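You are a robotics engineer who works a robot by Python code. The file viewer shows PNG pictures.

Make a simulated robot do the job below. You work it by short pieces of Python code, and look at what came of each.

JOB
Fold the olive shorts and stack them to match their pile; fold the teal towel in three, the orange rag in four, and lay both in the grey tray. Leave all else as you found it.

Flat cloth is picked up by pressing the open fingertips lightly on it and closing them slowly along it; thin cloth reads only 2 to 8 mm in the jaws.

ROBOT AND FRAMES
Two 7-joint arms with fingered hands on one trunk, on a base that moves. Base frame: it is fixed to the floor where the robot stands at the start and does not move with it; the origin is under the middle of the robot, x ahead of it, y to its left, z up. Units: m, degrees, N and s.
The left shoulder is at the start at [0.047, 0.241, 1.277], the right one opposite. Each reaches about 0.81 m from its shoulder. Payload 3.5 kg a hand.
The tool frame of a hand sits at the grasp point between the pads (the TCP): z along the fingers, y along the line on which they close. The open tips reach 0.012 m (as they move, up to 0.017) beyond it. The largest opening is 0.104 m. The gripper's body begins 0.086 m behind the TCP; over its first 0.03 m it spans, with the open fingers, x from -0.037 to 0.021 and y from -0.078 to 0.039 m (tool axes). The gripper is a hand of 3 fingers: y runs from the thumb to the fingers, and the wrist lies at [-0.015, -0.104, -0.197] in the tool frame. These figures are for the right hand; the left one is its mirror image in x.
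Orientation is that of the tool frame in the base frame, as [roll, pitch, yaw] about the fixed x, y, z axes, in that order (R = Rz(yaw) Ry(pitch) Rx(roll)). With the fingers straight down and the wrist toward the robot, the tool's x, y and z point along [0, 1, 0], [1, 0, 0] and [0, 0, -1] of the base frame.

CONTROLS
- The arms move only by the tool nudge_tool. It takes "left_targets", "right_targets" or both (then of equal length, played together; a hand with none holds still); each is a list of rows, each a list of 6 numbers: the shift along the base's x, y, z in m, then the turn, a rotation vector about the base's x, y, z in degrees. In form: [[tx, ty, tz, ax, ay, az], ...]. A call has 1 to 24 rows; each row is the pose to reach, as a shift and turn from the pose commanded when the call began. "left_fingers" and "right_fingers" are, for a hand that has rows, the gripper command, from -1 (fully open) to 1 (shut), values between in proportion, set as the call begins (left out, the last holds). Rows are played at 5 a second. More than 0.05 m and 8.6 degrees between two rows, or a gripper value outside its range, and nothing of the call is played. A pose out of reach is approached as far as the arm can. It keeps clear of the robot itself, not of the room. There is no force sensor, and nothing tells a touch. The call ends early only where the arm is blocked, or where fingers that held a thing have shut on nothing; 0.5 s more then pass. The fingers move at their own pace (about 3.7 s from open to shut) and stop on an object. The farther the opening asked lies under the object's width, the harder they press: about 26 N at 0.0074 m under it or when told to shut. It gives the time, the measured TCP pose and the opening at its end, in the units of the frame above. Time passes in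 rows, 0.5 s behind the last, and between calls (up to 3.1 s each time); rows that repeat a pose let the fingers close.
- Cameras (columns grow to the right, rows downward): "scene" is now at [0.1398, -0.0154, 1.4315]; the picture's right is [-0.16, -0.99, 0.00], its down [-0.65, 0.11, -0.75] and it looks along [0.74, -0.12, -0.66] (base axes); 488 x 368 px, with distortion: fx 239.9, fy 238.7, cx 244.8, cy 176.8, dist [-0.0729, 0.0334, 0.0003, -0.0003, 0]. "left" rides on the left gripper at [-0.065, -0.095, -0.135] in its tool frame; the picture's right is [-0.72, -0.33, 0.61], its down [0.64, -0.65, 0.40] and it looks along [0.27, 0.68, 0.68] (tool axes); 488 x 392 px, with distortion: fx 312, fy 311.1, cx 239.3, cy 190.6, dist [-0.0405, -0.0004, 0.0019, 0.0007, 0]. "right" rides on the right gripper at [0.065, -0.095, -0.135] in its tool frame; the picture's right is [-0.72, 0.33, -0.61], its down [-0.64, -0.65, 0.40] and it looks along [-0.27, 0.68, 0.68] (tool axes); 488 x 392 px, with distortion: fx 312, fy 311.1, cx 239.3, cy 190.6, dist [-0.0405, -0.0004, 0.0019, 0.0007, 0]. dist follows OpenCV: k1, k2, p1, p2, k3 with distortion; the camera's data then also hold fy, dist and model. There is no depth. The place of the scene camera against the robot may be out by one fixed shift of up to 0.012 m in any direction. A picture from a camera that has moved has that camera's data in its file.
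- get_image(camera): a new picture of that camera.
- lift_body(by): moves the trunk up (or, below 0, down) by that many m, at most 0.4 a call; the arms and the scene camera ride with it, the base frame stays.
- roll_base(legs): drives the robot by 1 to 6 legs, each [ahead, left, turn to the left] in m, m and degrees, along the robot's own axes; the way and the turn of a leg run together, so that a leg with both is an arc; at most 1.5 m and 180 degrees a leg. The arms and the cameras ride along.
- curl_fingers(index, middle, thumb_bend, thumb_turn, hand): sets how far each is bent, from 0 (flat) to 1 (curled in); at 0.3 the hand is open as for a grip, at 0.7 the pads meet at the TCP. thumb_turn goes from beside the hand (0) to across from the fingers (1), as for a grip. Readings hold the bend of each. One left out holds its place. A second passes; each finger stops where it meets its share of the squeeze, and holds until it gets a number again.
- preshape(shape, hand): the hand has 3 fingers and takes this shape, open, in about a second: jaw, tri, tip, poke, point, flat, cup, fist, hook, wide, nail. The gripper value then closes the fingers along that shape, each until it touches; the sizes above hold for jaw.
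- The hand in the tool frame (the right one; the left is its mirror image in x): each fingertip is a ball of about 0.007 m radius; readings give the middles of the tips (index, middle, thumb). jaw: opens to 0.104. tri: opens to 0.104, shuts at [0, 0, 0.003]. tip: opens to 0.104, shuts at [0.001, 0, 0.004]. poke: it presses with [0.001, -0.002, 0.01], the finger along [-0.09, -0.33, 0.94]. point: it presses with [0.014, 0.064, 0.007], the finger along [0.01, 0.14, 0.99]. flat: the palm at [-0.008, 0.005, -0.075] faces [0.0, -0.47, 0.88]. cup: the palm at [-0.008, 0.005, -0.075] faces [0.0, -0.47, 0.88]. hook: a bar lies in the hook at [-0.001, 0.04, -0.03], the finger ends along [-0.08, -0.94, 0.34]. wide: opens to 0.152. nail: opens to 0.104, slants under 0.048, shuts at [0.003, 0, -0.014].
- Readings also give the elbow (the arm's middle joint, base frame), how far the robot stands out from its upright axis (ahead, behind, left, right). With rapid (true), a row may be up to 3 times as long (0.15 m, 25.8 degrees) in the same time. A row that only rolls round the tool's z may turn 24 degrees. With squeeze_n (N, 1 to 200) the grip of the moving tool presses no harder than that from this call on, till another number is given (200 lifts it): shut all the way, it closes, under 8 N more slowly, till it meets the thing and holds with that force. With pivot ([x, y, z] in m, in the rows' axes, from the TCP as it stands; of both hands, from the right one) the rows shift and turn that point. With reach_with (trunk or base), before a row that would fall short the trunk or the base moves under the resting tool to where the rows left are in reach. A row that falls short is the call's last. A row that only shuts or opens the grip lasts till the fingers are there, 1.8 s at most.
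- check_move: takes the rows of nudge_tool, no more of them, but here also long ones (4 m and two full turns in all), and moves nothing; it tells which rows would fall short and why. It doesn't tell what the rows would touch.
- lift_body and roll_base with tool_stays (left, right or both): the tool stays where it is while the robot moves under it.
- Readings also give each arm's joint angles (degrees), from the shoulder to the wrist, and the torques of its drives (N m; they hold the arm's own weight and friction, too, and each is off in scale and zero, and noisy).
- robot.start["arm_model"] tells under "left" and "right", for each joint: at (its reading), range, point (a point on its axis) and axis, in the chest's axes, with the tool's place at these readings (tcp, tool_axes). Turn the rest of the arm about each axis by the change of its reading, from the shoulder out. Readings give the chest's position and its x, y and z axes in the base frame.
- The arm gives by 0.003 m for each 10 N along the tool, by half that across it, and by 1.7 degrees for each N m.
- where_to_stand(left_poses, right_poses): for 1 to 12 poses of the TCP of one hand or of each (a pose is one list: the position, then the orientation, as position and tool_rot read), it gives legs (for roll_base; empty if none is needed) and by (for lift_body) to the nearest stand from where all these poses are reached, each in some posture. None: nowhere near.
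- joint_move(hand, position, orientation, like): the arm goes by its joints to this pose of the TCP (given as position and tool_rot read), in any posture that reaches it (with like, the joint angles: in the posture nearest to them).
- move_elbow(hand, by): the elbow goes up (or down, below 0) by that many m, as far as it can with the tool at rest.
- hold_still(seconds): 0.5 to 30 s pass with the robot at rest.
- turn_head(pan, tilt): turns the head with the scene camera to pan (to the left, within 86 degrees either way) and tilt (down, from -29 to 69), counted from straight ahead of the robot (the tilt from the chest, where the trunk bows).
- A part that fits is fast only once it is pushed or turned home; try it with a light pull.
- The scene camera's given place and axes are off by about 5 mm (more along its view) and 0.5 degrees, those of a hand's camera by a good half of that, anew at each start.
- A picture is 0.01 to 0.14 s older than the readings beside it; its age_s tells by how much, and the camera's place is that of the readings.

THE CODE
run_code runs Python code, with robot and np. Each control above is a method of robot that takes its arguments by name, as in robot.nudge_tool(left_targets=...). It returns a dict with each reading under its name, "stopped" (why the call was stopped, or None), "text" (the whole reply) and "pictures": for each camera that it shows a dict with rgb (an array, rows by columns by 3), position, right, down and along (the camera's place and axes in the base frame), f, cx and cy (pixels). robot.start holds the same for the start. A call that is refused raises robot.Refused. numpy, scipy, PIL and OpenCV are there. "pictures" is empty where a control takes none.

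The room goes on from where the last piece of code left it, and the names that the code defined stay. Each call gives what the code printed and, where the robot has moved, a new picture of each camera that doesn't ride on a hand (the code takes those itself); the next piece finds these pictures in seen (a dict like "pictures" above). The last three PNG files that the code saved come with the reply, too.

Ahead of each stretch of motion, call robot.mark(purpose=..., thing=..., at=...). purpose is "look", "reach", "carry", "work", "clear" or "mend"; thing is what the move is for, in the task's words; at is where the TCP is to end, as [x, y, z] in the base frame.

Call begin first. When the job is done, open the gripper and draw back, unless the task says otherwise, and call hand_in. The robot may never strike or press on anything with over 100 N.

Request:
begin()

```text
The code runs in /workdir/runs/start0.
clock: 0.0
left_position: [0.3896, 0.1272, 0.9226]
left_tool_rot: [179.9, 0.0, 89.9]
left_gripper_width: 0.1037
left_shape: jaw
left_bend: [0.3, 0.3, 0.3, 0.97]
left_fingertips: [[-0.0062, 0.0578, 0.0029], [0.0108, 0.0592, 0.0036], [0.0001, -0.0593, 0.002]]
left_joint angles: [5.0, 6.7, -26.2, 129.2, -10.2, -93.4, 24.4]
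left_joint torques: [5.57, -1.16, 0.86, 4.4, -0.34, 0.6, 0.03]
left_elbow: [0.077, 0.263, 0.977]
right_position: [0.4518, -0.3447, 0.9137]
right_tool_rot: [180.0, 0.0, 90.1]
right_gripper_width: 0.1036
right_shape: jaw
right_bend: [0.3, 0.3, 0.3, 0.97]
right_fingertips: [[0.0055, 0.0575, 0.003], [-0.0107, 0.0596, 0.0043], [0.0002, -0.059, 0.002]]
right_joint angles: [6.5, 29.6, 3.2, 114.3, 26.5, -78.1, 9.3]
right_joint torques: [5.28, 3.94, 4.31, 5.01, -0.03, 0.4, 0.04]
right_elbow: [0.086, -0.391, 1.017]
trunk travel left (down, up): [-0.373, 0.381]
robot x, y, heading: [-0.0004, -0.0012, 0.2]
stands out: [0.53, 0.24, 0.33, 0.46]
chest position: [0.0275, -0.0, 1.2789]
chest axes: [[0.9971, 0.0, -0.0765], [0.0, 1.0, 0.0], [0.0765, 0.0, 0.9971]]
head pan, tilt: [-9.3, 41.6]
at 0 s; pictures: scene
```

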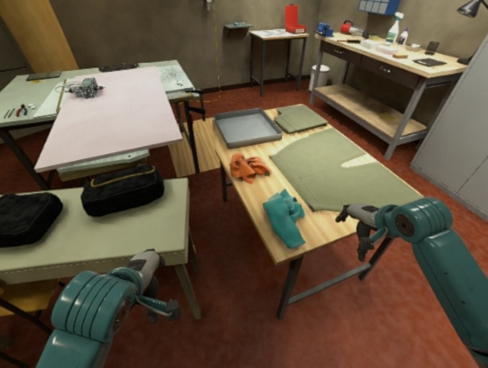

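```python
import numpy as np, cv2, json
from PIL import Image
s=robot.start
for k,v in s.items():
    if k not in('pictures',): print(k, ':', v)
p=s['pictures']['scene']
print({k:v for k,v in p.items() if k!='rgb'})
Image.fromarray(p['rgb']).resize((1464,1104),Image.LANCZOS).save('s0.png')
for c in ['left','right']:
    r=robot.get_image(camera=c)
    print(r.keys())
    q=r['pictures'][c]
    print({k:v for k,v in q.items() if k!='rgb'})
    Image.fromarray(q['rgb']).resize((976,784),Image.LANCZOS).save(c+'0.png')
```

```text
stopped : None
text : clock: 0.0
left_position: [0.3896, 0.1272, 0.9226]
left_tool_rot: [179.9, 0.0, 89.9]
left_gripper_width: 0.1037
left_shape: jaw
left_bend: [0.3, 0.3, 0.3, 0.97]
left_fingertips: [[-0.0062, 0.0578, 0.0029], [0.0108, 0.0592, 0.0036], [0.0001, -0.0593, 0.002]]
left_joint angles: [5.0, 6.7, -26.2, 129.2, -10.2, -93.4, 24.4]
left_joint torques: [5.57, -1.16, 0.86, 4.4, -0.34, 0.6, 0.03]
left_elbow: [0.077, 0.263, 0.977]
right_position: [0.4518, -0.3447, 0.9137]
right_tool_rot: [180.0, 0.0, 90.1]
right_gripper_width: 0.1036
right_shape: jaw
right_bend: [0.3, 0.3, 0.3, 0.97]
right_fingertips: [[0.0055, 0.0575, 0.003], [-0.0107, 0.0596, 0.0043], [0.0002, -0.059, 0.002]]
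right_joint angles: [6.5, 29.6, 3.2, 114.3, 26.5, -78.1, 9.3]
right_joint torques: [5.28, 3.94, 4.31, 5.01, -0.03, 0.4, 0.04]
right_elbow: [0.086, -0.391, 1.017]
trunk travel left (down, up): [-0.373, 0.381]
robot x, y, heading: [-0.0004, -0.0012, 0.2]
stands out: [0.53, 0.24, 0.33, 0.46]
chest position: [0.0275, -0.0, 1.2789]
chest axes: [[0.9971, 0.0, -0.0765], [0.0, 1.0, 0.0], [0.0765, 0.0, 0.9971]]
head pan, tilt: [-9.3, 41.6]
clock : 0.0
left_position : [0.3896, 0.1272, 0.9226]
left_tool_rot : [179.9, 0.0, 89.9]
left_gripper_width : 0.1037
left_shape : jaw
left_bend : [0.3, 0.3, 0.3, 0.97]
left_fingertips : [[-0.0062, 0.0578, 0.0029], [0.0108, 0.0592, 0.0036], [0.0001, -0.0593, 0.002]]
left_joint angles : [5.0, 6.7, -26.2, 129.2, -10.2, -93.4, 24.4]
left_joint torques : [5.57, -1.16, 0.86, 4.4, -0.34, 0.6, 0.03]
left_elbow : [0.077, 0.263, 0.977]
right_position : [0.4518, -0.3447, 0.9137]
right_tool_rot : [180.0, 0.0, 90.1]
right_gripper_width : 0.1036
right_shape : jaw
right_bend : [0.3, 0.3, 0.3, 0.97]
right_fingertips : [[0.0055, 0.0575, 0.003], [-0.0107, 0.0596, 0.0043], [0.0002, -0.059, 0.002]]
right_joint angles : [6.5, 29.6, 3.2, 114.3, 26.5, -78.1, 9.3]
right_joint torques : [5.28, 3.94, 4.31, 5.01, -0.03, 0.4, 0.04]
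right_elbow : [0.086, -0.391, 1.017]
trunk travel left (down, up) : [-0.373, 0.381]
robot x, y, heading : [-0.0004, -0.0012, 0.2]
stands out : [0.53, 0.24, 0.33, 0.46]
chest position : [0.0275, -0.0, 1.2789]
chest axes : [[0.9971, 0.0, -0.0765], [0.0, 1.0, 0.0], [0.0765, 0.0, 0.9971]]
head pan, tilt : [-9.3, 41.6]
arm_model : {'left': {'at': [5.01, 6.7, -26.2, 129.21, -10.21, -93.37, 24.37], 'range': [[-66.0, 170.0], [-23.0, 147.0], [-147.0, 147.0], [2.0, 144.0], [-164.0, 164.0], [-115.0, 115.0], [-172.0, 172.0]], 'point': [[0.02, 0.1735, 0.0], [0.02, 0.2405, 0.0], [0.0279, 0.2511, -0.0895], [0.072, 0.2631, -0.2976], [0.1474, 0.2209, -0.2615], [0.2687, 0.1426, -0.1392], [0.3052, 0.1425, -0.1803]], 'axis': [[0.0, -1.0, 0.0], [0.9962, 0.0, 0.0874], [-0.0868, -0.1167, 0.9894], [-0.4307, -0.8911, -0.1429], [-0.6411, 0.4135, -0.6465], [-0.3113, -0.9101, -0.2734], [-0.6625, 0.0016, 0.749]], 'slides': [False, False, False, False, False, False, False], 'tcp': [0.3883, 0.1272, -0.3276], 'tool_axes': [[0.0025, 1.0, 0.0001], [0.9969, -0.0025, 0.0784], [0.0784, -0.0001, -0.9969]]}, 'right': {'at': [6.49, 29.58, 3.16, 114.34, 26.45, -78.15, 9.33], 'range': [[-66.0, 170.0], [-23.0, 147.0], [-147.0, 147.0], [2.0, 144.0], [-164.0, 164.0], [-115.0, 115.0], [-172.0, 172.0]], 'point': [[0.02, -0.1735, 0.0], [0.02, -0.2405, 0.0], [0.0289, -0.2852, -0.0782], [0.078, -0.3908, -0.2566], [0.169, -0.39, -0.2345], [0.3319, -0.3598, -0.1429], [0.3682, -0.3598, -0.1842]], 'axis': [[0.0, -1.0, 0.0], [-0.9936, 0.0, -0.113], [0.0982, -0.4936, -0.8641], [-0.1104, -0.8683, 0.4835], [0.8606, 0.1598, 0.4836], [0.1226, -0.9866, 0.1079], [0.6606, 0.0, -0.7508]], 'slides': [False, False, False, False, False, False, False], 'tcp': [0.451, -0.3447, -0.3317], 'tool_axes': [[-0.0009, 1.0, -0.0008], [0.9971, 0.001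, 0.0757], [0.0757, -0.0008, -0.9971]]}}
{'position': array([ 0.1398, -0.0154,  1.4315]), 'right': array([-0.1619, -0.9868,  0.    ]), 'down': array([-0.6548,  0.1074, -0.7481]), 'along': array([ 0.7382, -0.1211, -0.6636]), 'f': 239.9, 'cx': 244.8, 'cy': 176.8, 'fy': 238.7, 'dist': array([-0.0729,  0.0334,  0.0003, -0.0003,  0.    ]), 'model': 'radial', 'age_s': 0.024}
dict_keys(['stopped', 'text', 'taken', 'pictures'])
{'position': array([0.2944, 0.0626, 1.0578]), 'right': array([-0.3264, -0.718 , -0.6148]), 'down': array([-0.6492,  0.643 , -0.4064]), 'along': array([ 0.6871,  0.2665, -0.6759]), 'f': 312.0, 'cx': 239.3, 'cy': 190.6, 'fy': 311.1, 'dist': array([-0.0405, -0.0004,  0.0019,  0.0007,  0.    ]), 'model': 'radial', 'age_s': 0.033}
dict_keys(['stopped', 'text', 'taken', 'pictures'])
{'position': array([ 0.3573, -0.2803,  1.0486]), 'right': array([ 0.3255, -0.7188,  0.6142]), 'down': array([-0.6521, -0.6411, -0.4047]), 'along': array([ 0.6846, -0.2687, -0.6775]), 'f': 312.0, 'cx': 239.3, 'cy': 190.6, 'fy': 311.1, 'dist': array([-0.0405, -0.0004,  0.0019,  0.0007,  0.    ]), 'model': 'radial', 'age_s': 0.042}
at 0 s; pictures: s0.png, left0.png, right0.png
```

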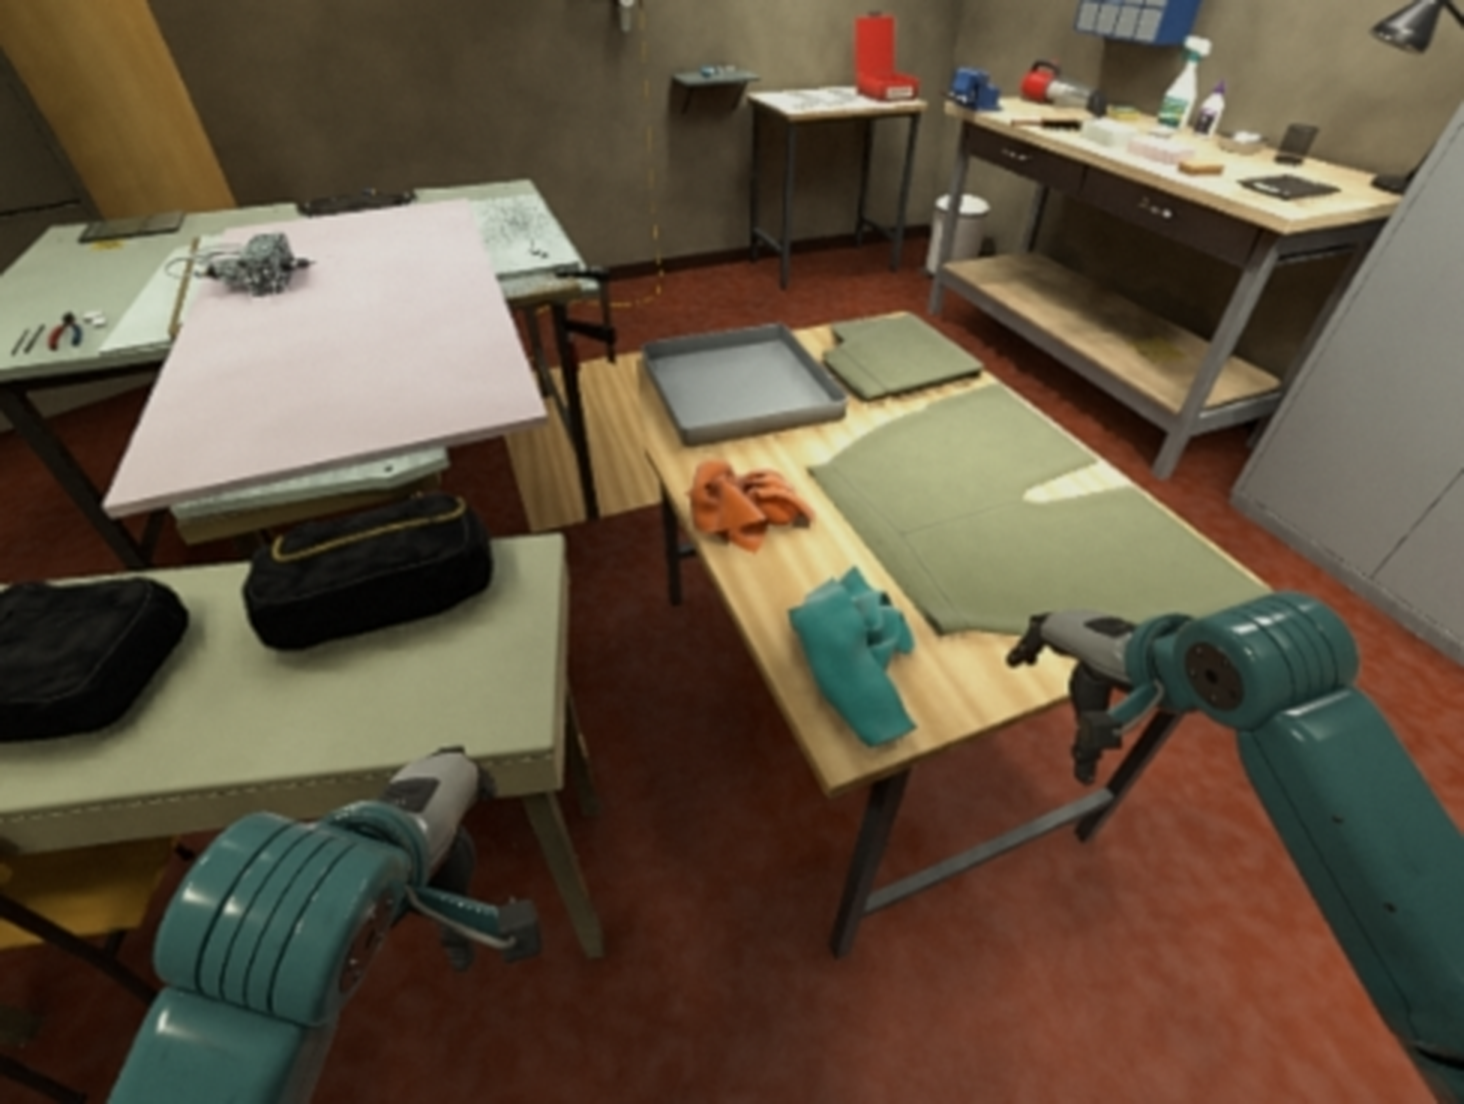

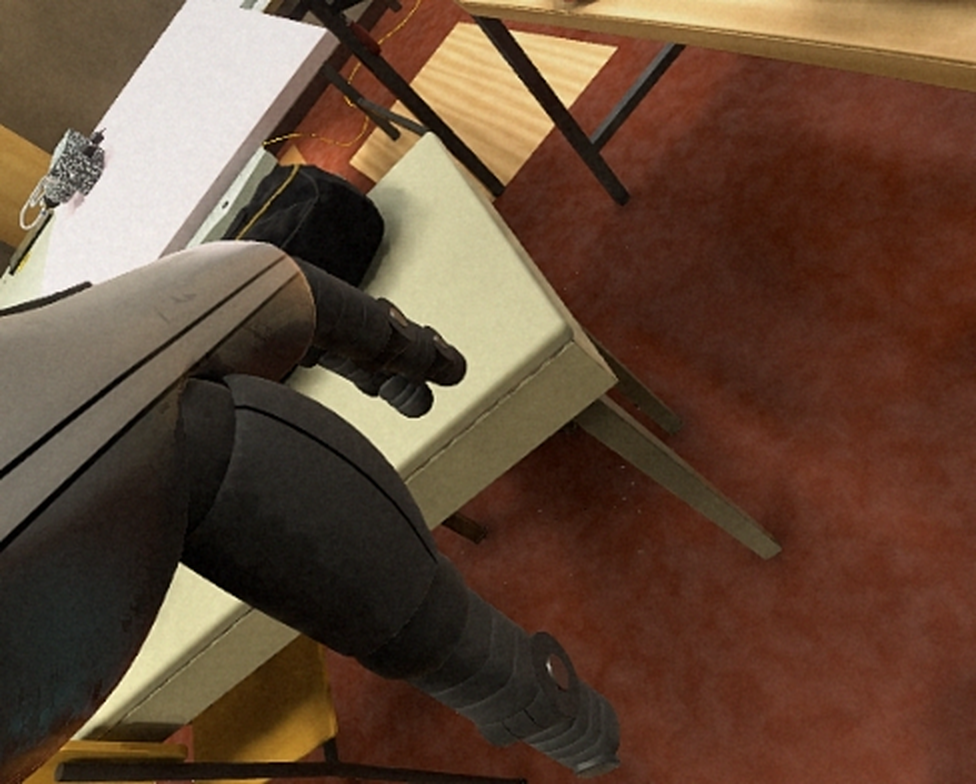

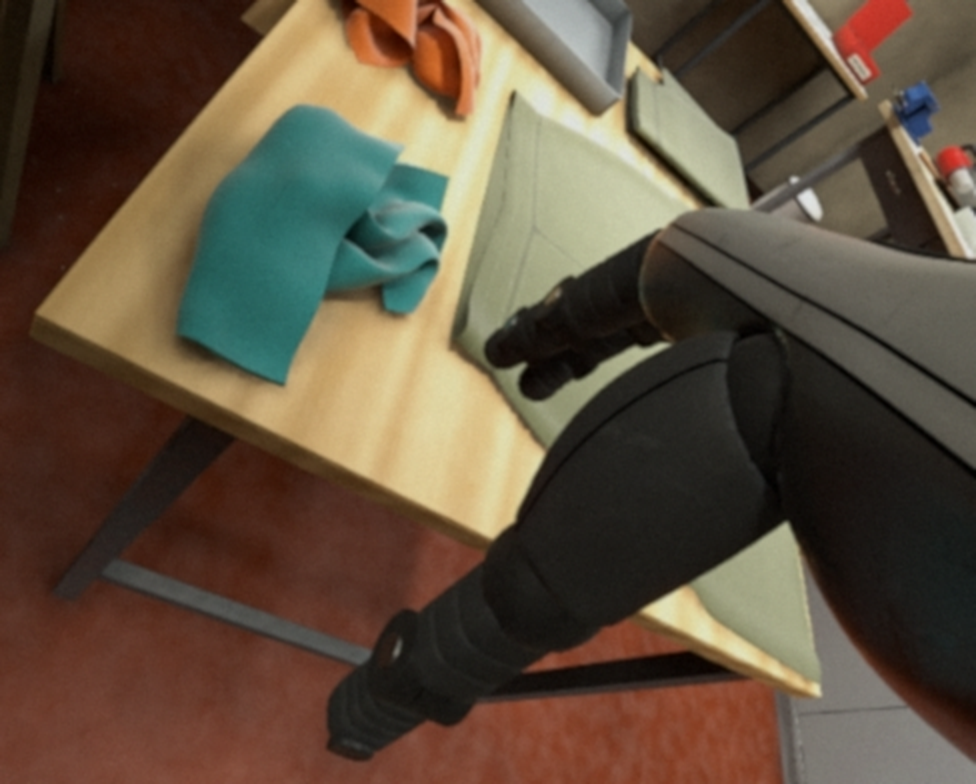

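```python
def Kof(p): return np.array([[p['f'],0,p['cx']],[0,p.get('fy',p['f']),p['cy']],[0,0,1]])
def Rof(p): return np.array([p['right'],p['down'],p['along']])
def ray(p,uv):
    n=cv2.undistortPointsIter(np.array([[uv]],float),Kof(p),np.array(p['dist'],float),None,None,(3,50,1e-9))[0,0]
    d=Rof(p).T@np.array([n[0],n[1],1.]); return np.array(p['position'],float),d/np.linalg.norm(d)
def onz(p,uv,z):
    o,d=ray(p,uv); return o+d*(z-o[2])/d[2]
def proj(p,X):
    X=np.atleast_2d(np.array(X,float)); c=(X-p['position'])@Rof(p).T
    x=c[:,0]/c[:,2];y=c[:,1]/c[:,2];k1,k2,p1,p2,k3=p['dist'];r2=x*x+y*y
    g=1+k1*r2+k2*r2**2+k3*r2**3
    xd=x*g+2*p1*x*y+p2*(r2+2*x*x); yd=y*g+p1*(r2+2*y*y)+2*p2*x*y
    out=np.stack([p['f']*xd+p['cx'],p.get('fy',p['f'])*yd+p['cy']],1)
    out[(c[:,2]<=0.01)|(r2>4)]=-1000
    return out
def tri(obs):
    A=np.zeros((3,3));b=np.zeros(3);rs=[]
    for p,uv in obs:
        o,d=ray(p,uv);M=np.eye(3)-np.outer(d,d);A+=M;b+=M@o;rs.append((o,M))
    X=np.linalg.solve(A,b); return X,[round(float(np.linalg.norm(M@(X-o))),4) for o,M in rs]
def up(uv,k): return ((uv[0]+.5)/k-.5,(uv[1]+.5)/k-.5)
S0=robot.start['pictures']['scene']; R0=robot.get_image(camera='right')['pictures']['right']; L0=robot.get_image(camera='left')['pictures']['left']
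for n,a,b in [('table corner',(831,789),(36,315)),('towel corner',(872,745),(180,334)),('towel c2',(915,728),(284,384)),('shorts waist near',(940,634),(452,345)),('waist far',(808,468),(514,91))]:
    print(n,tri([(S0,up(a,3)),(R0,up(b,2))]))
def crop(p,box,k,name):
    im=Image.fromarray(p['rgb']).crop(box); im=im.resize((im.width*k,im.height*k),Image.BICUBIC); im.save(name)
crop(S0,(200,90,440,280),6,'c1.png')
crop(S0,(260,95,340,140),16,'c2.png')
```

```text
table corner (array([ 0.51290208, -0.18031158,  0.71362994]), [0.0052, 0.0052])
towel corner (array([ 0.54852627, -0.23624454,  0.72809469]), [0.0043, 0.0043])
towel c2 (array([ 0.56919559, -0.29609038,  0.7188491 ]), [0.0063, 0.0063])
shorts waist near (array([ 0.68643722, -0.37154953,  0.72935022]), [0.0031, 0.0031])
waist far (array([ 1.04329554, -0.283261  ,  0.74102128]), [0.0017, 0.0017])
at 0 s; pictures: c1.png, c2.png
```

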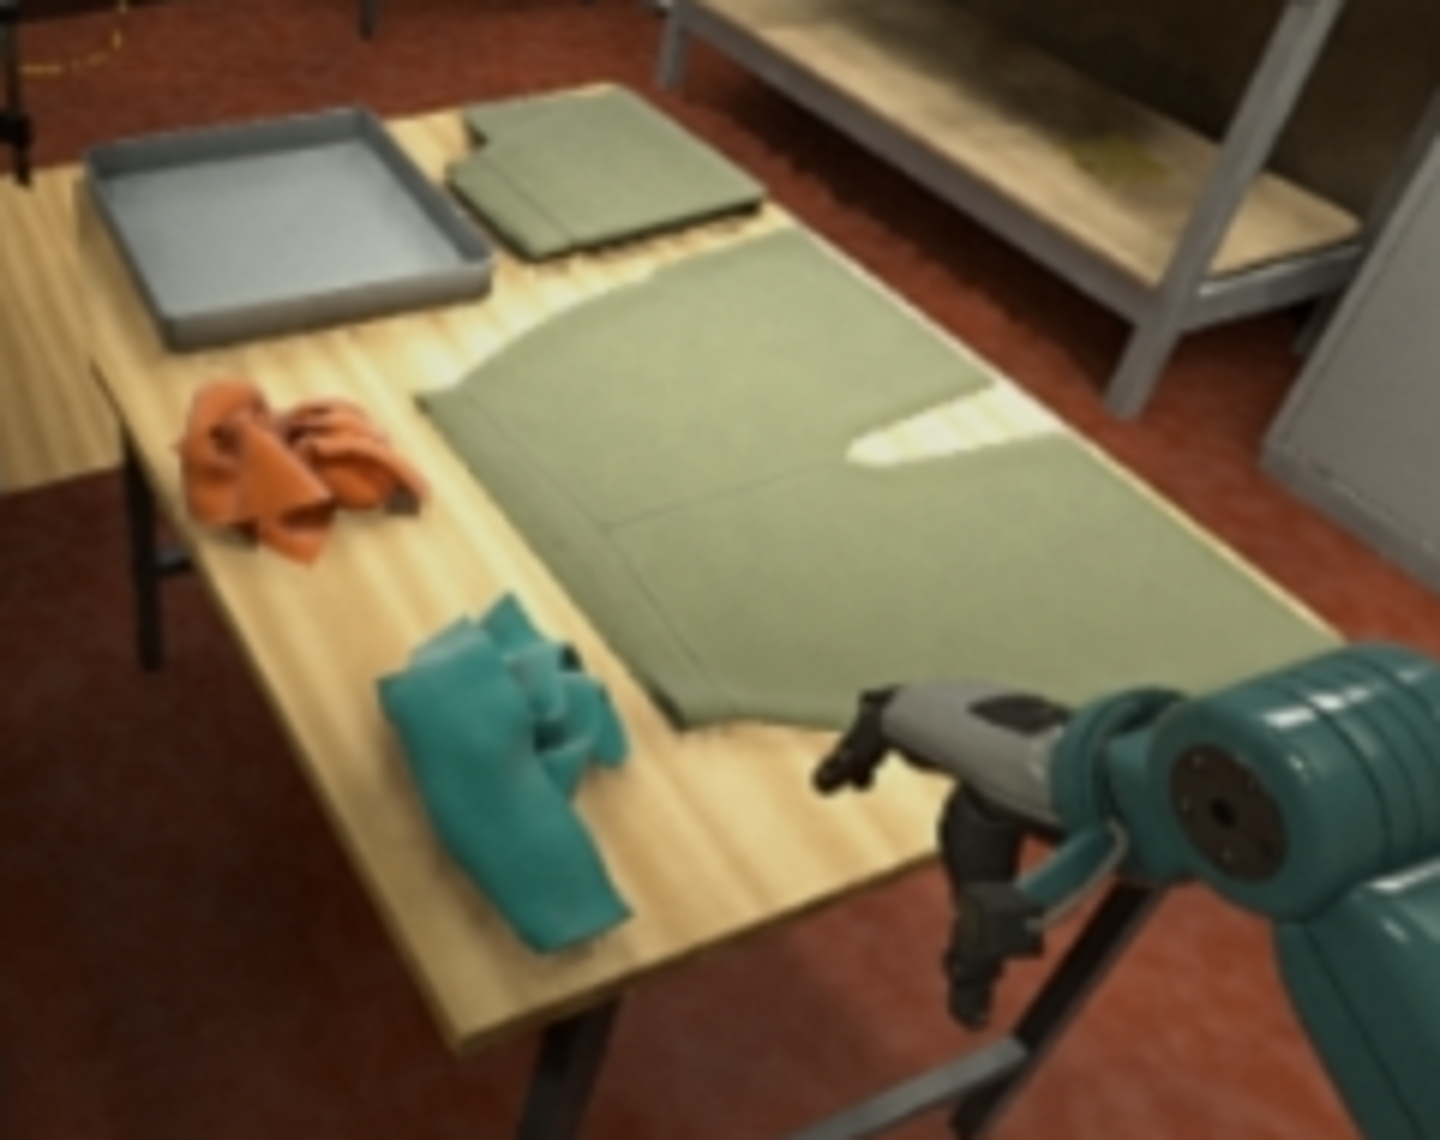

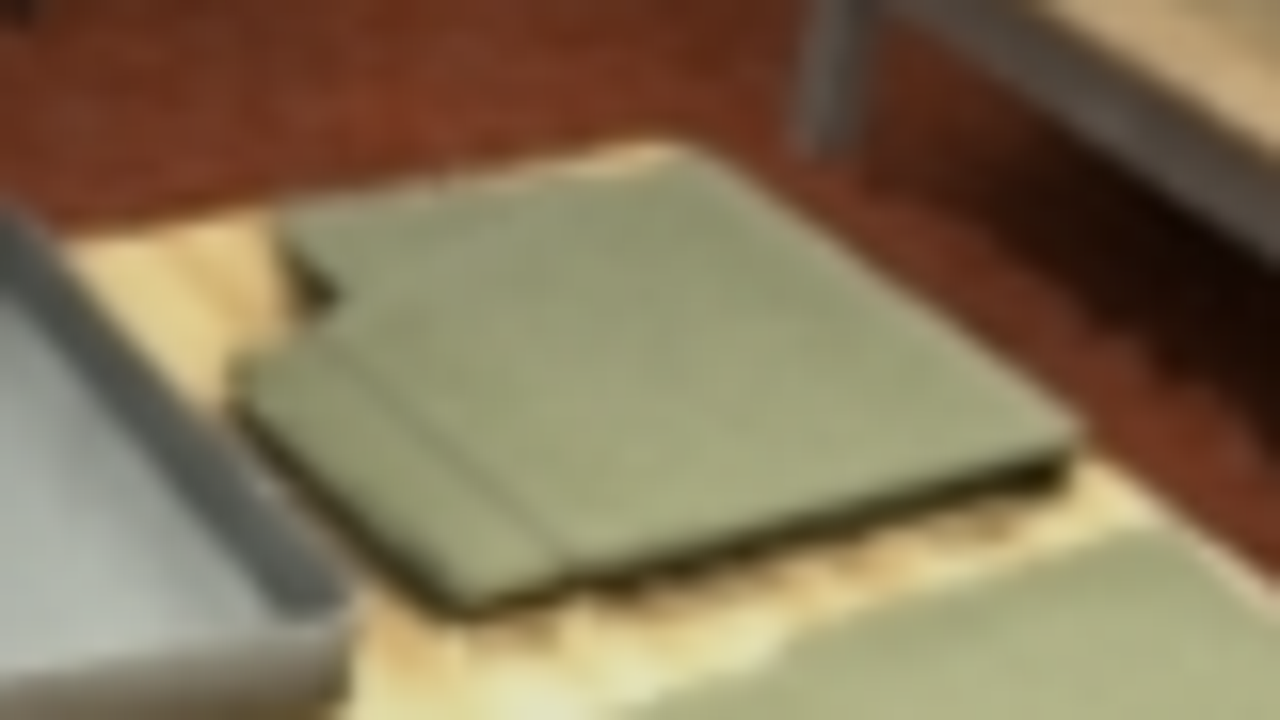

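```python
def top(p,z,xr,yr,res=0.001,name=None,grid=0.1):
    # up = +x, left = +y
    xs=np.arange(xr[1],xr[0],-res); ys=np.arange(yr[1],yr[0],-res)
    X,Y=np.meshgrid(xs,ys,indexing='ij')
    uv=proj(p,np.stack([X.ravel(),Y.ravel(),np.full(X.size,z)],1)).reshape(X.shape+(2,)).astype(np.float32)
    im=cv2.remap(p['rgb'],uv[...,0],uv[...,1],cv2.INTER_CUBIC)
    if grid:
        ov=im.copy()
        for x in np.arange(np.ceil(xr[0]/grid)*grid,xr[1],grid):
            r=int(round((xr[1]-x)/res)); cv2.line(ov,(0,r),(im.shape[1],r),(255,255,255),1); cv2.putText(im,'%.2f'%x,(2,r-2),0,0.45,(0,255,255),1); cv2.putText(ov,'%.2f'%x,(2,r-2),0,0.45,(0,255,255),1)
        for y in np.arange(np.ceil(yr[0]/grid)*grid,yr[1],grid):
            c=int(round((yr[1]-y)/res)); cv2.line(ov,(c,0),(c,im.shape[0]),(255,255,255),1); cv2.putText(im,'%.2f'%y,(c+2,12),0,0.45,(0,255,255),1); cv2.putText(ov,'%.2f'%y,(c+2,12),0,0.45,(0,255,255),1)
        im=cv2.addWeighted(im,.7,ov,.3,0)
    if name: Image.fromarray(im).save(name)
    return im
top(S0,0.72,(0.3,1.9),(-1.2,0.3),0.0015,'t1.png')
top(S0,0.0,(0,3.5),(-3,1.5),0.004,'t2.png',grid=0.5);
```

```text
at 0 s; pictures: t1.png, t2.png
```

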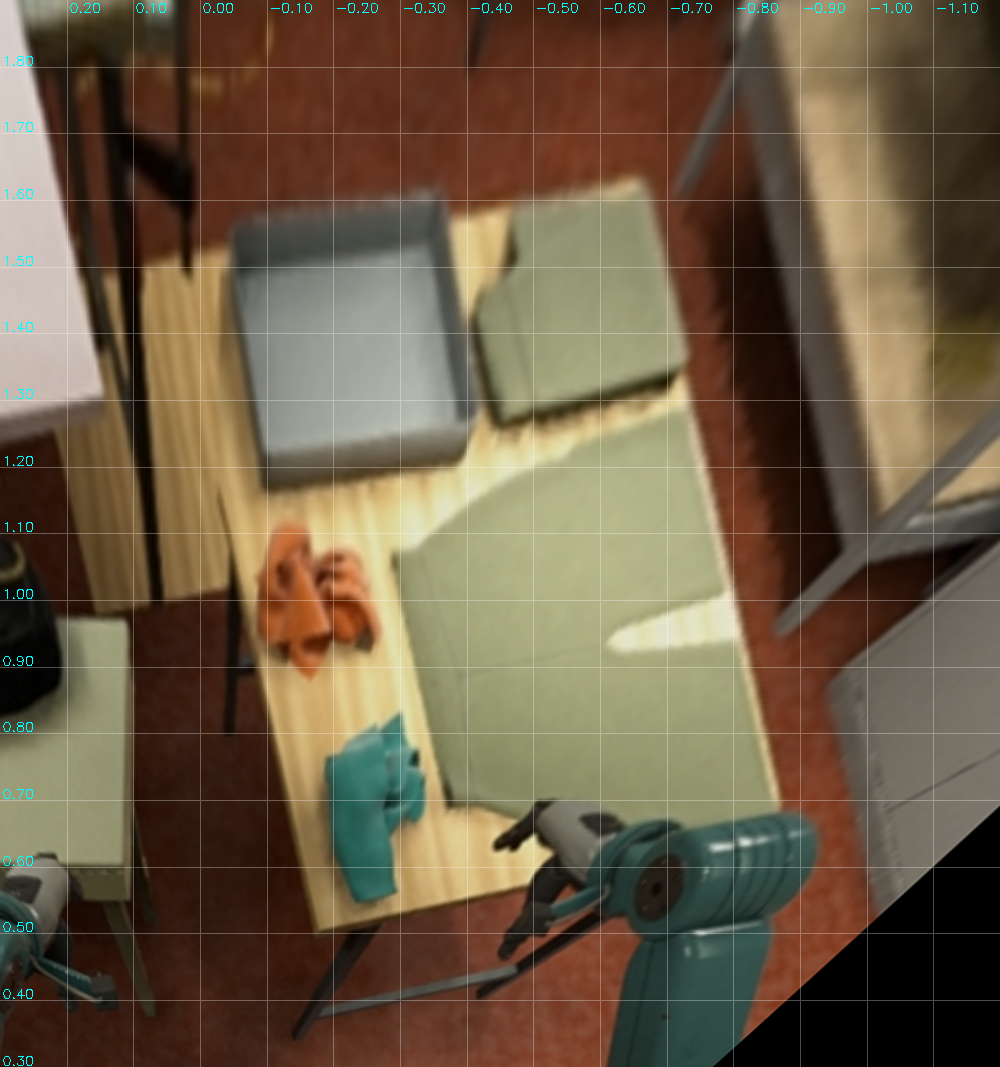

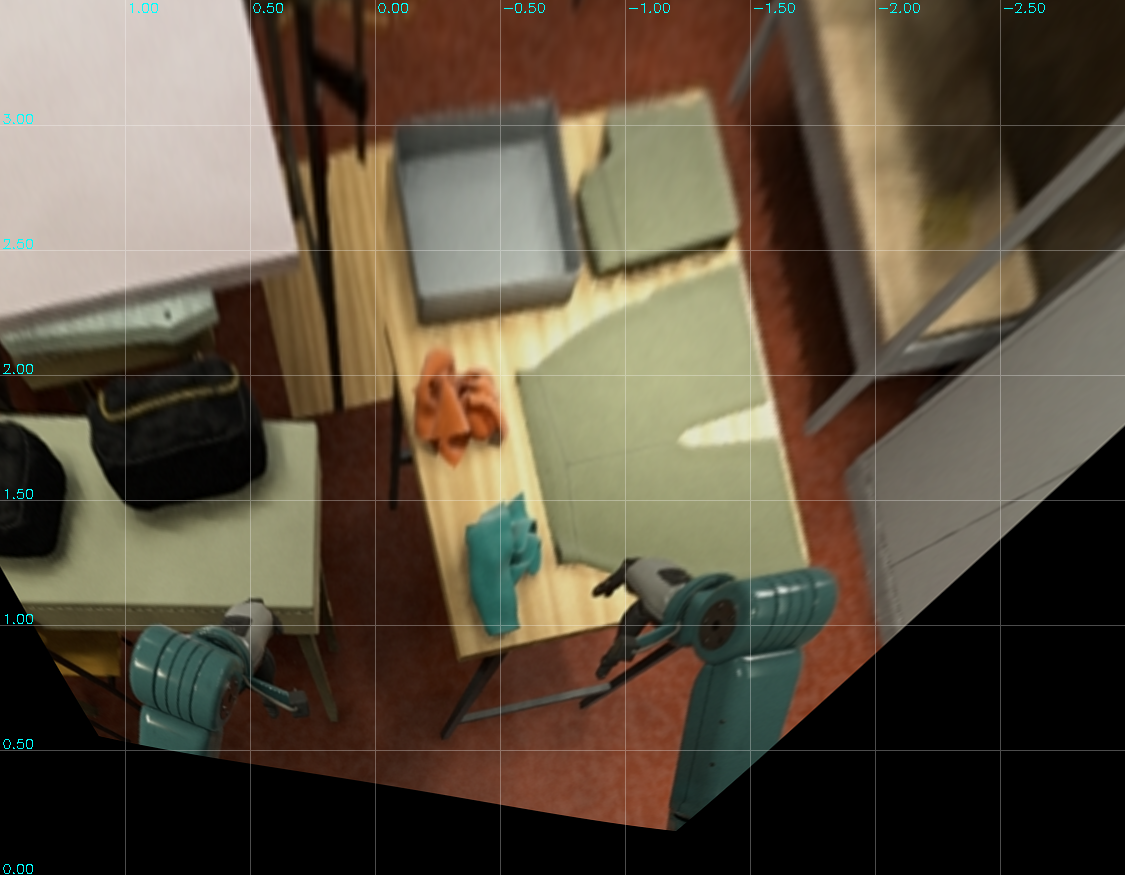

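```python
robot.mark(purpose='look',thing='the way to the long side of the table',at=[0.4518,-0.3447,0.9137])
r=robot.turn_head(pan=-60,tilt=42)
print(r['text'])
S1=robot.get_image(camera='scene')['pictures']['scene']
Image.fromarray(S1['rgb']).resize((1464,1104),Image.LANCZOS).save('s1.png')
top(S1,0.0,(-1.5,2.5),(-3,0.5),0.004,'t2.png',grid=0.5);
top(S1,0.72,(0.0,1.9),(-1.6,0.3),0.002,'t1.png');
```

```text
clock: 1.6
left_position: [0.3896, 0.1272, 0.9226]
left_tool_rot: [179.9, 0.0, 89.9]
left_gripper_width: 0.1037
left_shape: jaw
left_bend: [0.3, 0.3, 0.3, 0.97]
left_fingertips: [[-0.0062, 0.0578, 0.0029], [0.0108, 0.0592, 0.0036], [0.0001, -0.0593, 0.002]]
left_joint angles: [5.0, 6.7, -26.2, 129.2, -10.2, -93.4, 24.4]
left_joint torques: [5.57, -1.05, 0.8, 4.4, -0.33, 0.61, -0.01]
left_elbow: [0.077, 0.263, 0.977]
right_position: [0.4518, -0.3447, 0.9137]
right_tool_rot: [180.0, 0.0, 90.1]
right_gripper_width: 0.1036
right_shape: jaw
right_bend: [0.3, 0.3, 0.3, 0.97]
right_fingertips: [[0.0055, 0.0575, 0.003], [-0.0107, 0.0596, 0.0043], [0.0002, -0.059, 0.002]]
right_joint angles: [6.5, 29.6, 3.2, 114.3, 26.5, -78.1, 9.3]
right_joint torques: [5.26, 3.95, 4.28, 5.1, -0.03, 0.39, 0.03]
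right_elbow: [0.086, -0.391, 1.017]
trunk travel left (down, up): [-0.373, 0.381]
robot x, y, heading: [-0.0004, -0.0012, 0.2]
stands out: [0.53, 0.24, 0.33, 0.46]
chest position: [0.0275, -0.0, 1.2789]
chest axes: [[0.9971, 0.0, -0.0765], [0.0, 1.0, 0.0], [0.0765, 0.0, 0.9971]]
head pan, tilt: [-59.9, 42.1]
at 2 s; pictures: scene, s1.png, t2.png, t1.png
```

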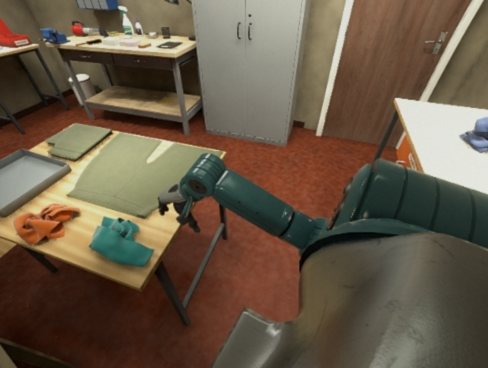

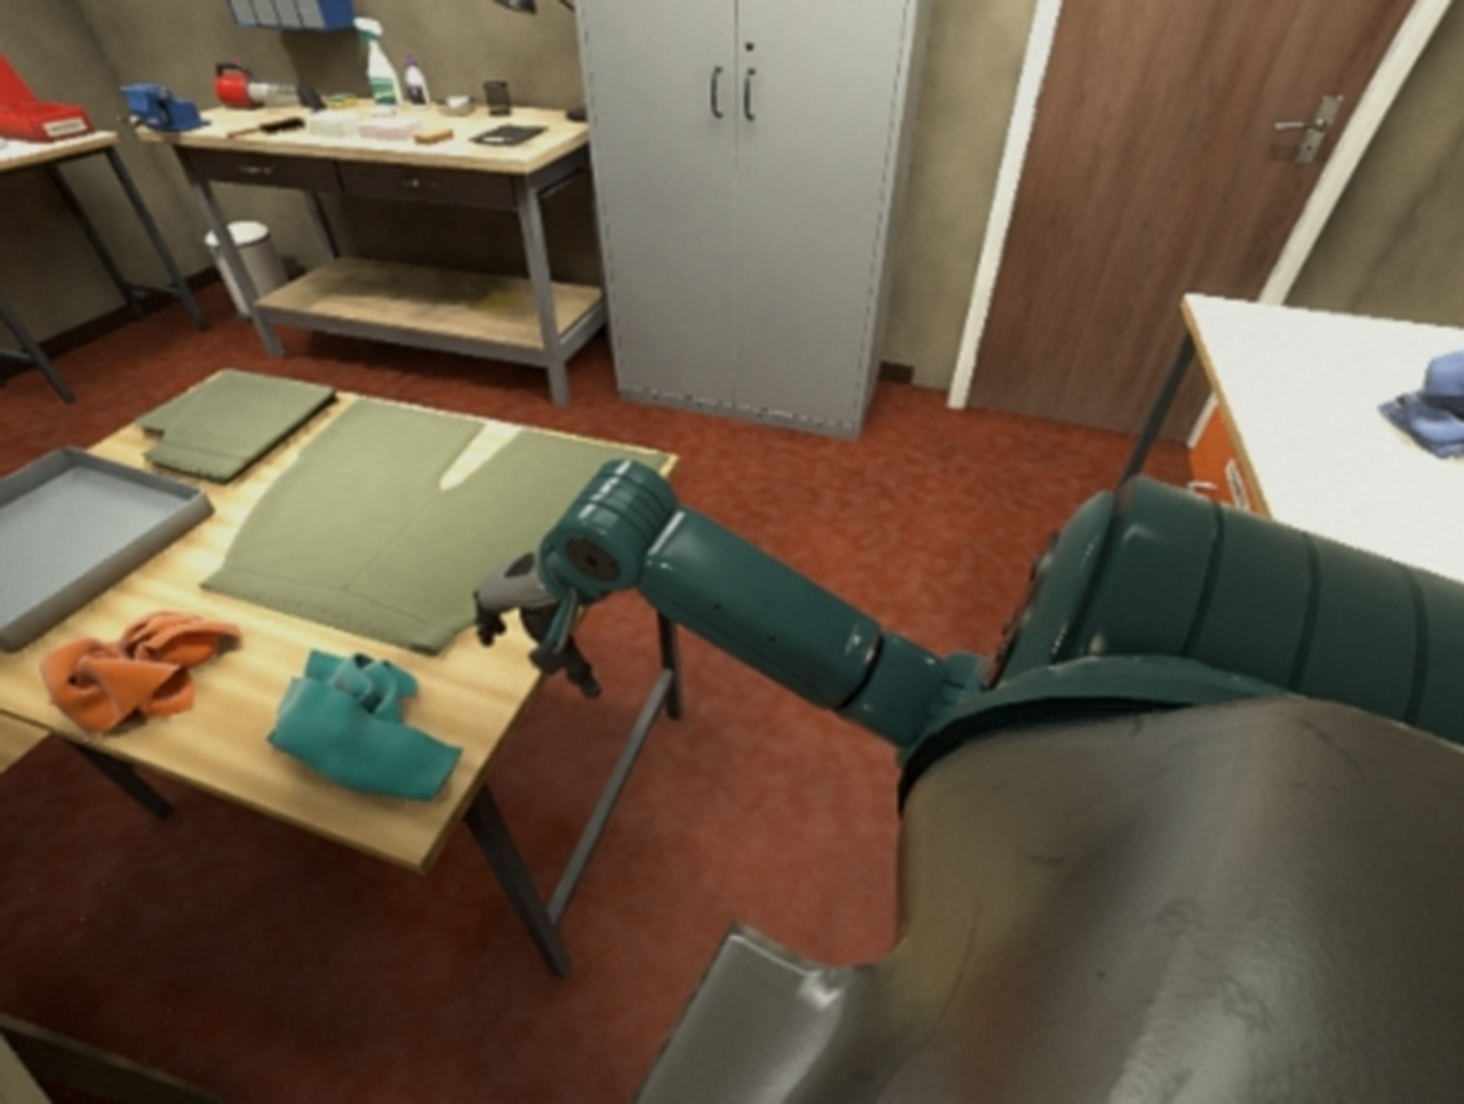

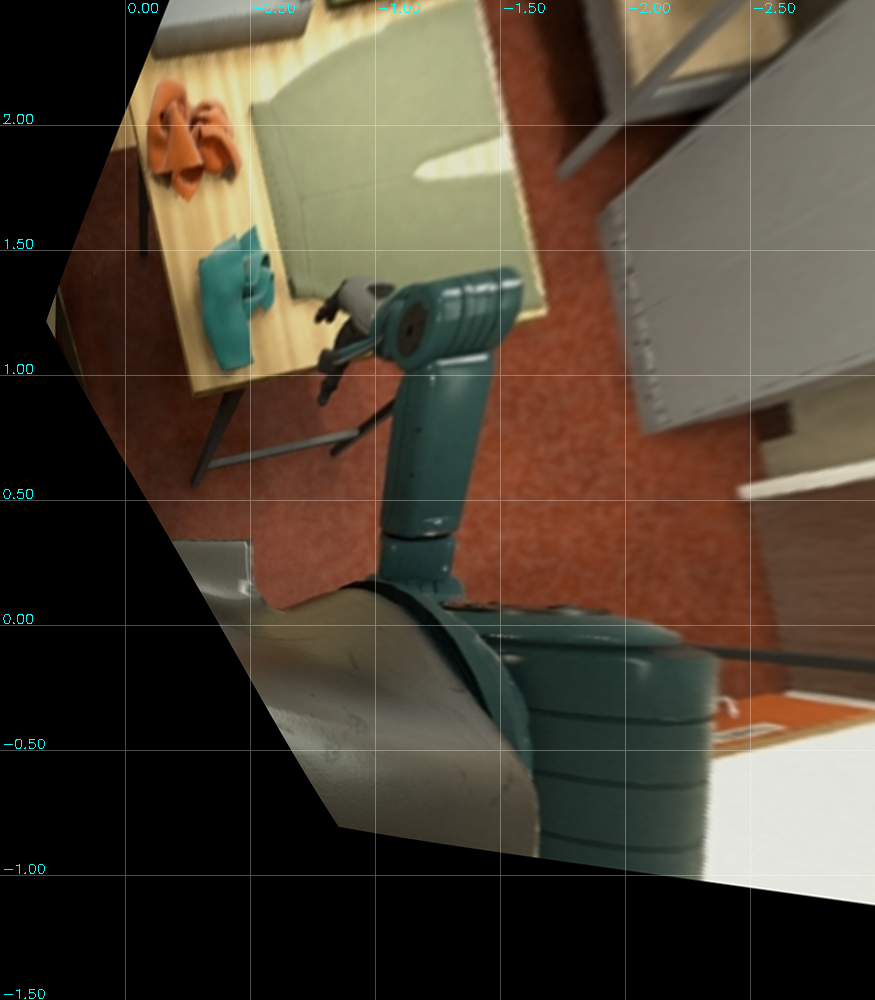

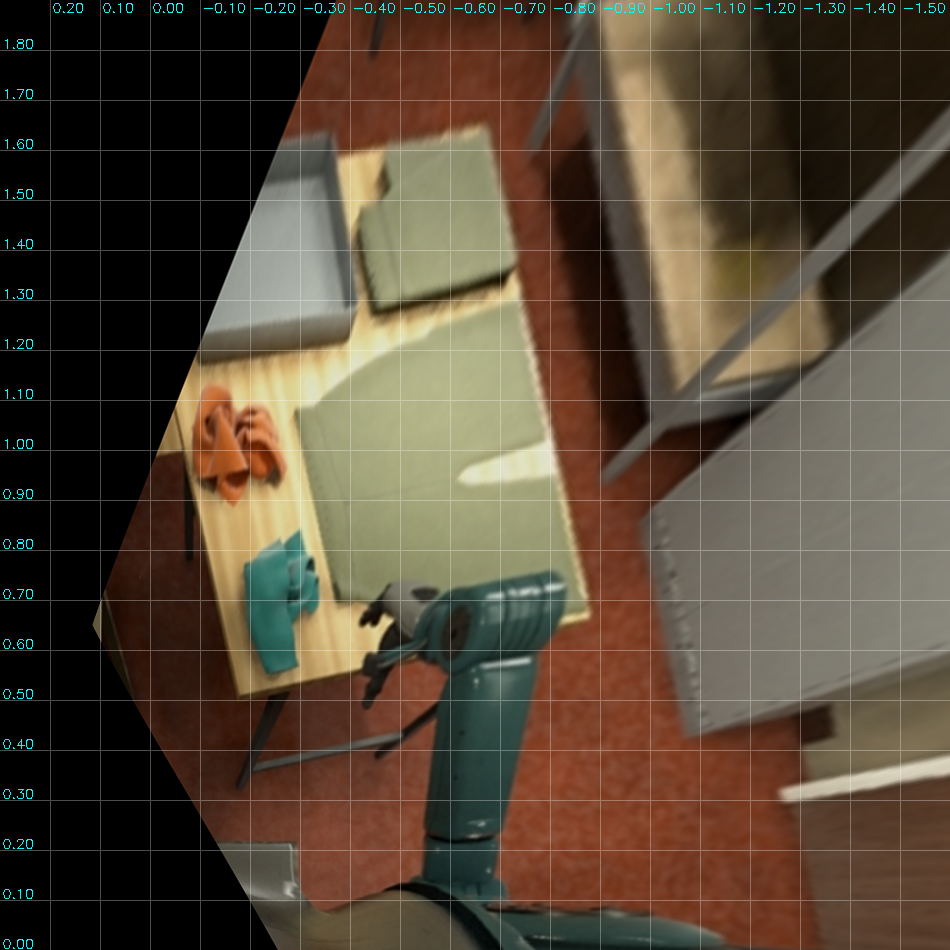

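```python
for z in (0.72,0.8,0.9):
    print(z,[onz(S1,up(a,3),z).round(2) for a in [(1187,296),(1270,512),(1460,330)]])
print('cab',[onz(S1,up(a,3),0).round(2) for a in [(620,397),(858,436),(560,404),(277,355),(957,408),(565,975),(676,717)]])
print('bench top',[onz(S1,up(a,3),0.9).round(2) for a in [(527,165),(140,133)]])
cs=[onz(S1,up(a,3),0.72) for a in [(424,864),(678,457),(224,369)]]
print(cs)
d=cs[2]-cs[1]; print(np.degrees(np.arctan2(d[1],d[0])),np.linalg.norm(d)); d=cs[0]-cs[1]; print(np.degrees(np.arctan2(d[1],d[0])),np.linalg.norm(d))
crop(S1,(0,110,240,300),6,'c1.png')
crop(S1,(35,115,125,170),16,'c2.png')
```

```text
0.72 [array([-0.03, -2.06,  0.72]), array([-0.22, -1.22,  0.72]), array([-0.59, -2.18,  0.72])]
0.8 [array([-0.02, -1.83,  0.8 ]), array([-0.18, -1.1 ,  0.8 ]), array([-0.52, -1.95,  0.8 ])]
0.9 [array([-0.  , -1.56,  0.9 ]), array([-0.14, -0.93,  0.9 ]), array([-0.42, -1.65,  0.9 ])]
cab [array([ 1.64, -1.89,  0.  ]), array([ 0.77, -2.1 ,  0.  ]), array([ 1.81, -1.74,  0.  ]), array([ 3.13, -1.45,  0.  ]), array([ 0.52, -2.46,  0.  ]), array([ 0.55, -0.27,  0.  ]), array([ 0.68, -0.83,  0.  ])]
bench top [array([ 1.61, -1.58,  0.9 ]), array([ 2.99, -1.29,  0.9 ])]
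[array([ 0.50676412, -0.18211026,  0.72      ]), array([ 0.66354313, -0.87596479,  0.72      ]), array([ 1.64661712, -0.66980685,  0.72      ])]
11.84372399380311 1.004457853721771
102.73238361528664 0.7113464408970153
at 2 s; pictures: c1.png, c2.png
```

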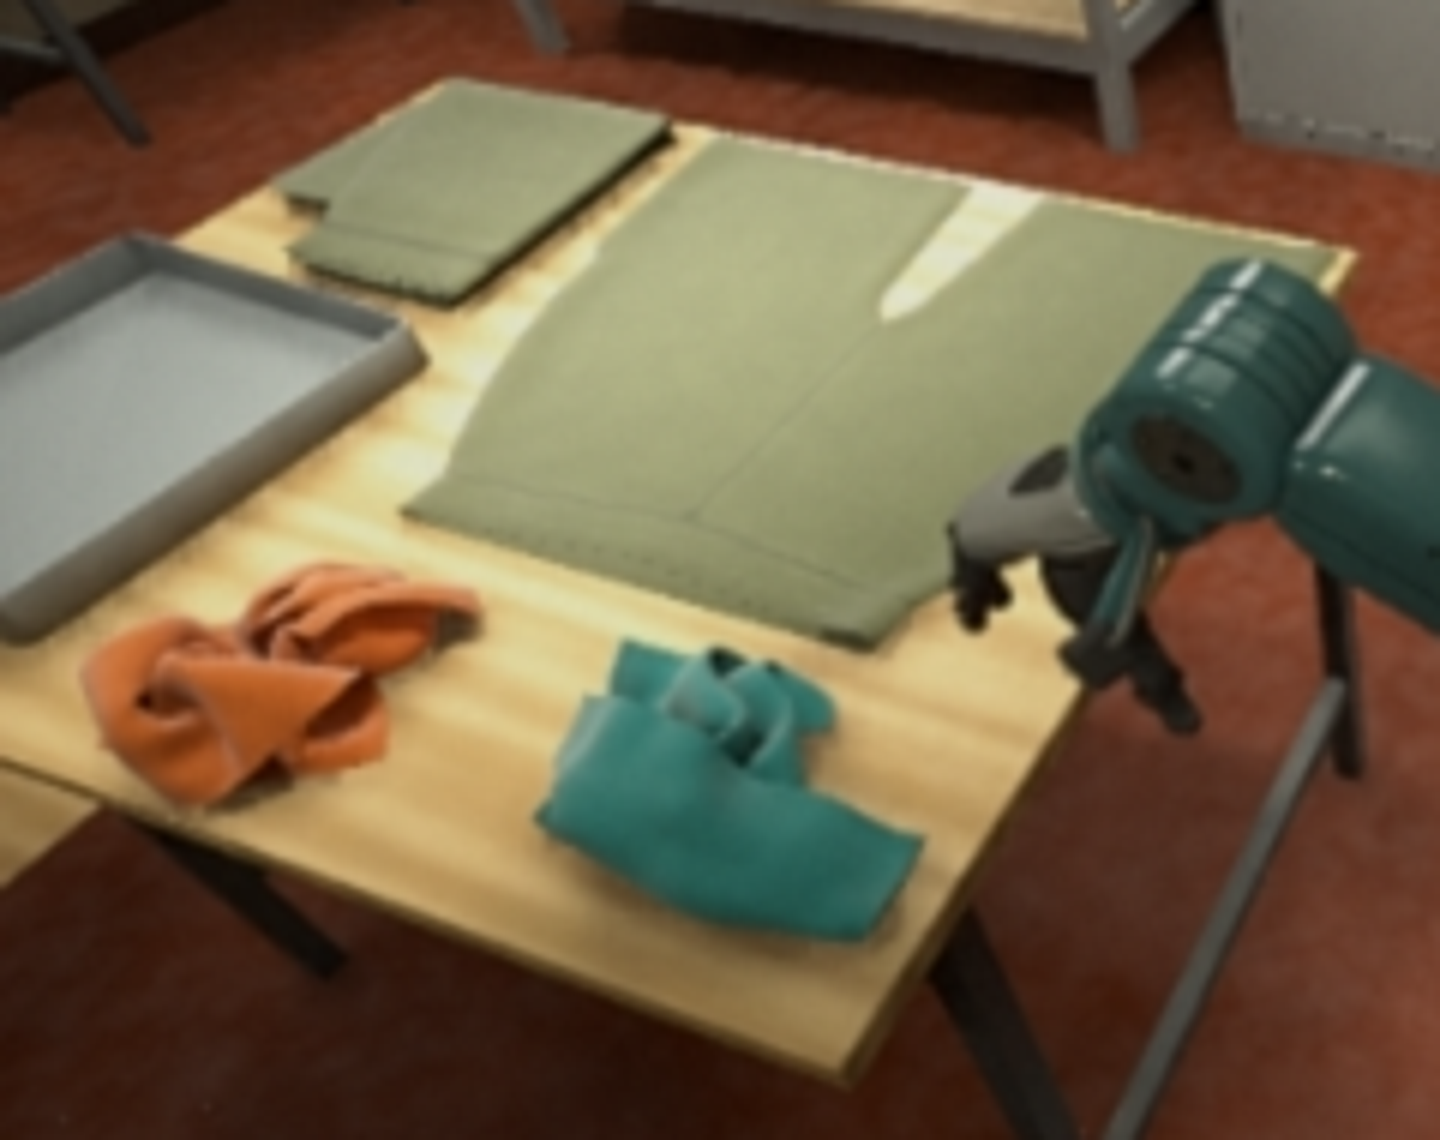

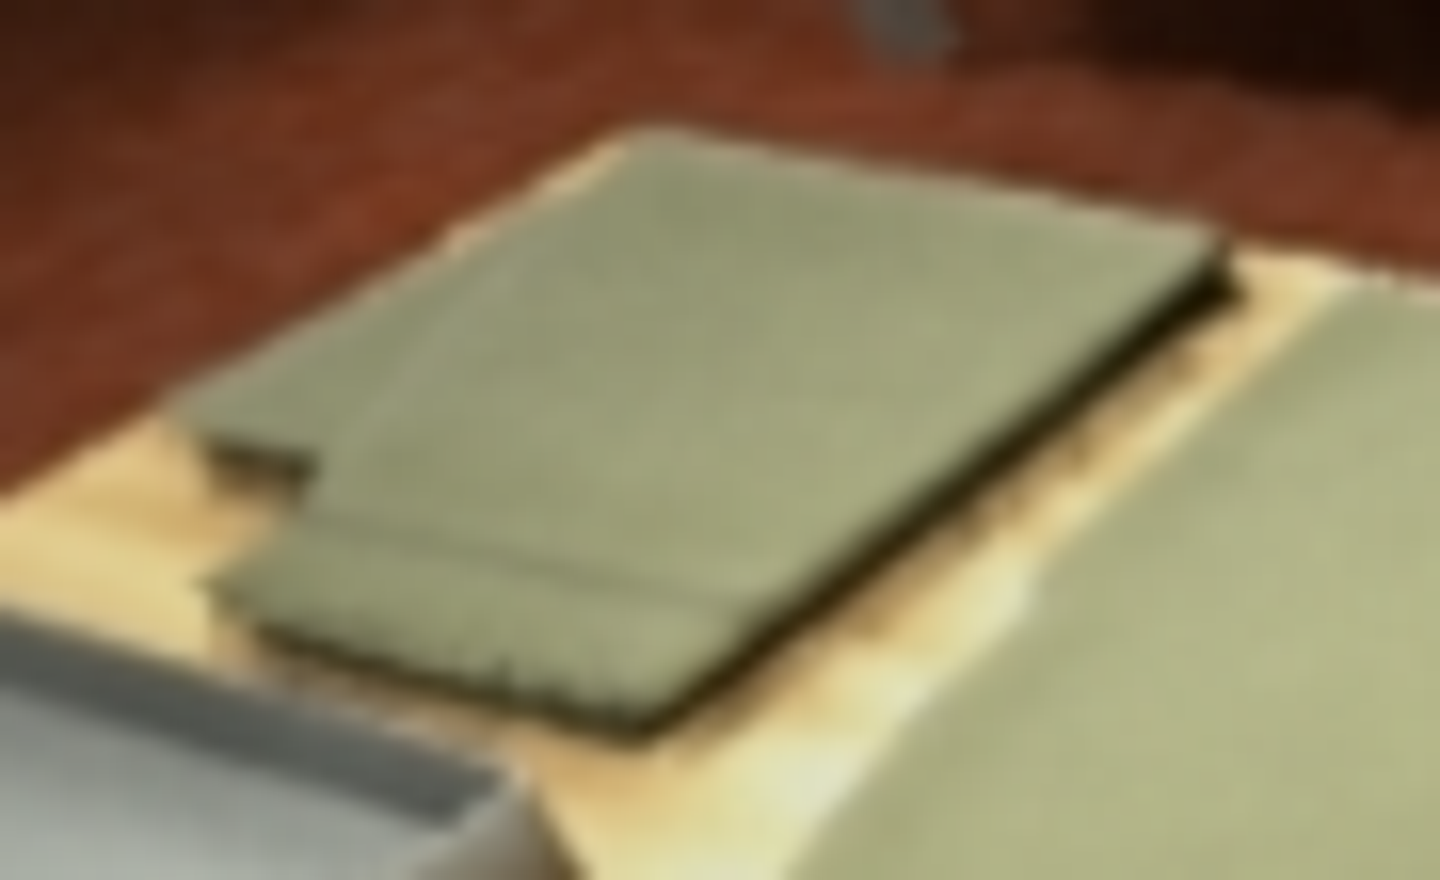

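```python
from scipy.spatial.transform import Rotation as Rot
TH=np.radians(12.2); O=np.array([0.6635,-0.876]); 
U=np.array([np.cos(TH),np.sin(TH)]); V=np.array([-np.sin(TH),np.cos(TH)])
def W(u,v,z): 
    q=O+u*U+v*V; return np.array([q[0],q[1],z])
def T(p): 
    d=np.array(p[:2])-O; return np.array([d@U,d@V]+list(p[2:3]))
print(T([0,0,0]))
for x in (0.6,0.7,0.75,0.8,0.85,0.9,1.0):
    r=robot.where_to_stand(right_poses=[[x,-0.15,0.735,180,0,90]])
    print(x,r['text'])
r=robot.where_to_stand(right_poses=[list(W(0.4,0.45,0.735))+[180,0,192]],left_poses=[list(W(0.2,0.45,0.735))+[180,0,192]]);print(r)
r=robot.check_move(right_targets=[[0.3,0.1,-0.18,0,0,0]]);print(r['text'])
```

```text
[-0.46339492  0.99643033  0.        ]
0.6 legs: []
by: -0.2
0.7 legs: []
by: -0.3
0.75 legs: [[0.075, 0.0, 0.0]]
by: -0.3
0.8 legs: [[0.15, 0.0, 0.0]]
by: -0.2
0.85 legs: [[0.15, 0.0, 0.0]]
by: -0.3
0.9 legs: [[0.225, 0.0, 0.0]]
by: -0.3
1.0 legs: [[0.3, 0.0, 0.0]]
by: -0.3
{'stopped': None, 'text': 'legs: [[0.375, -0.675, 0.0], [0.0, 0.0, 30.0]]\nby: -0.3', 'legs': [[0.375, -0.675, 0.0], [0.0, 0.0, 30.0]], 'by': -0.3, 'pictures': {}}
right hand would fall short: row 1 (row 1: the arm is stretched; short by 0.118 m and 0.0 degrees; the last pose is in reach with the trunk moved by -0.25 m; with reach_with the robot looks for a place from which the rows are in reach)
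right fingertips at the last pose, as now bent (base frame): [[0.81, -0.239, 0.731], [0.811, -0.256, 0.73], [0.693, -0.245, 0.732]]
at 2 s; pictures: scene
```

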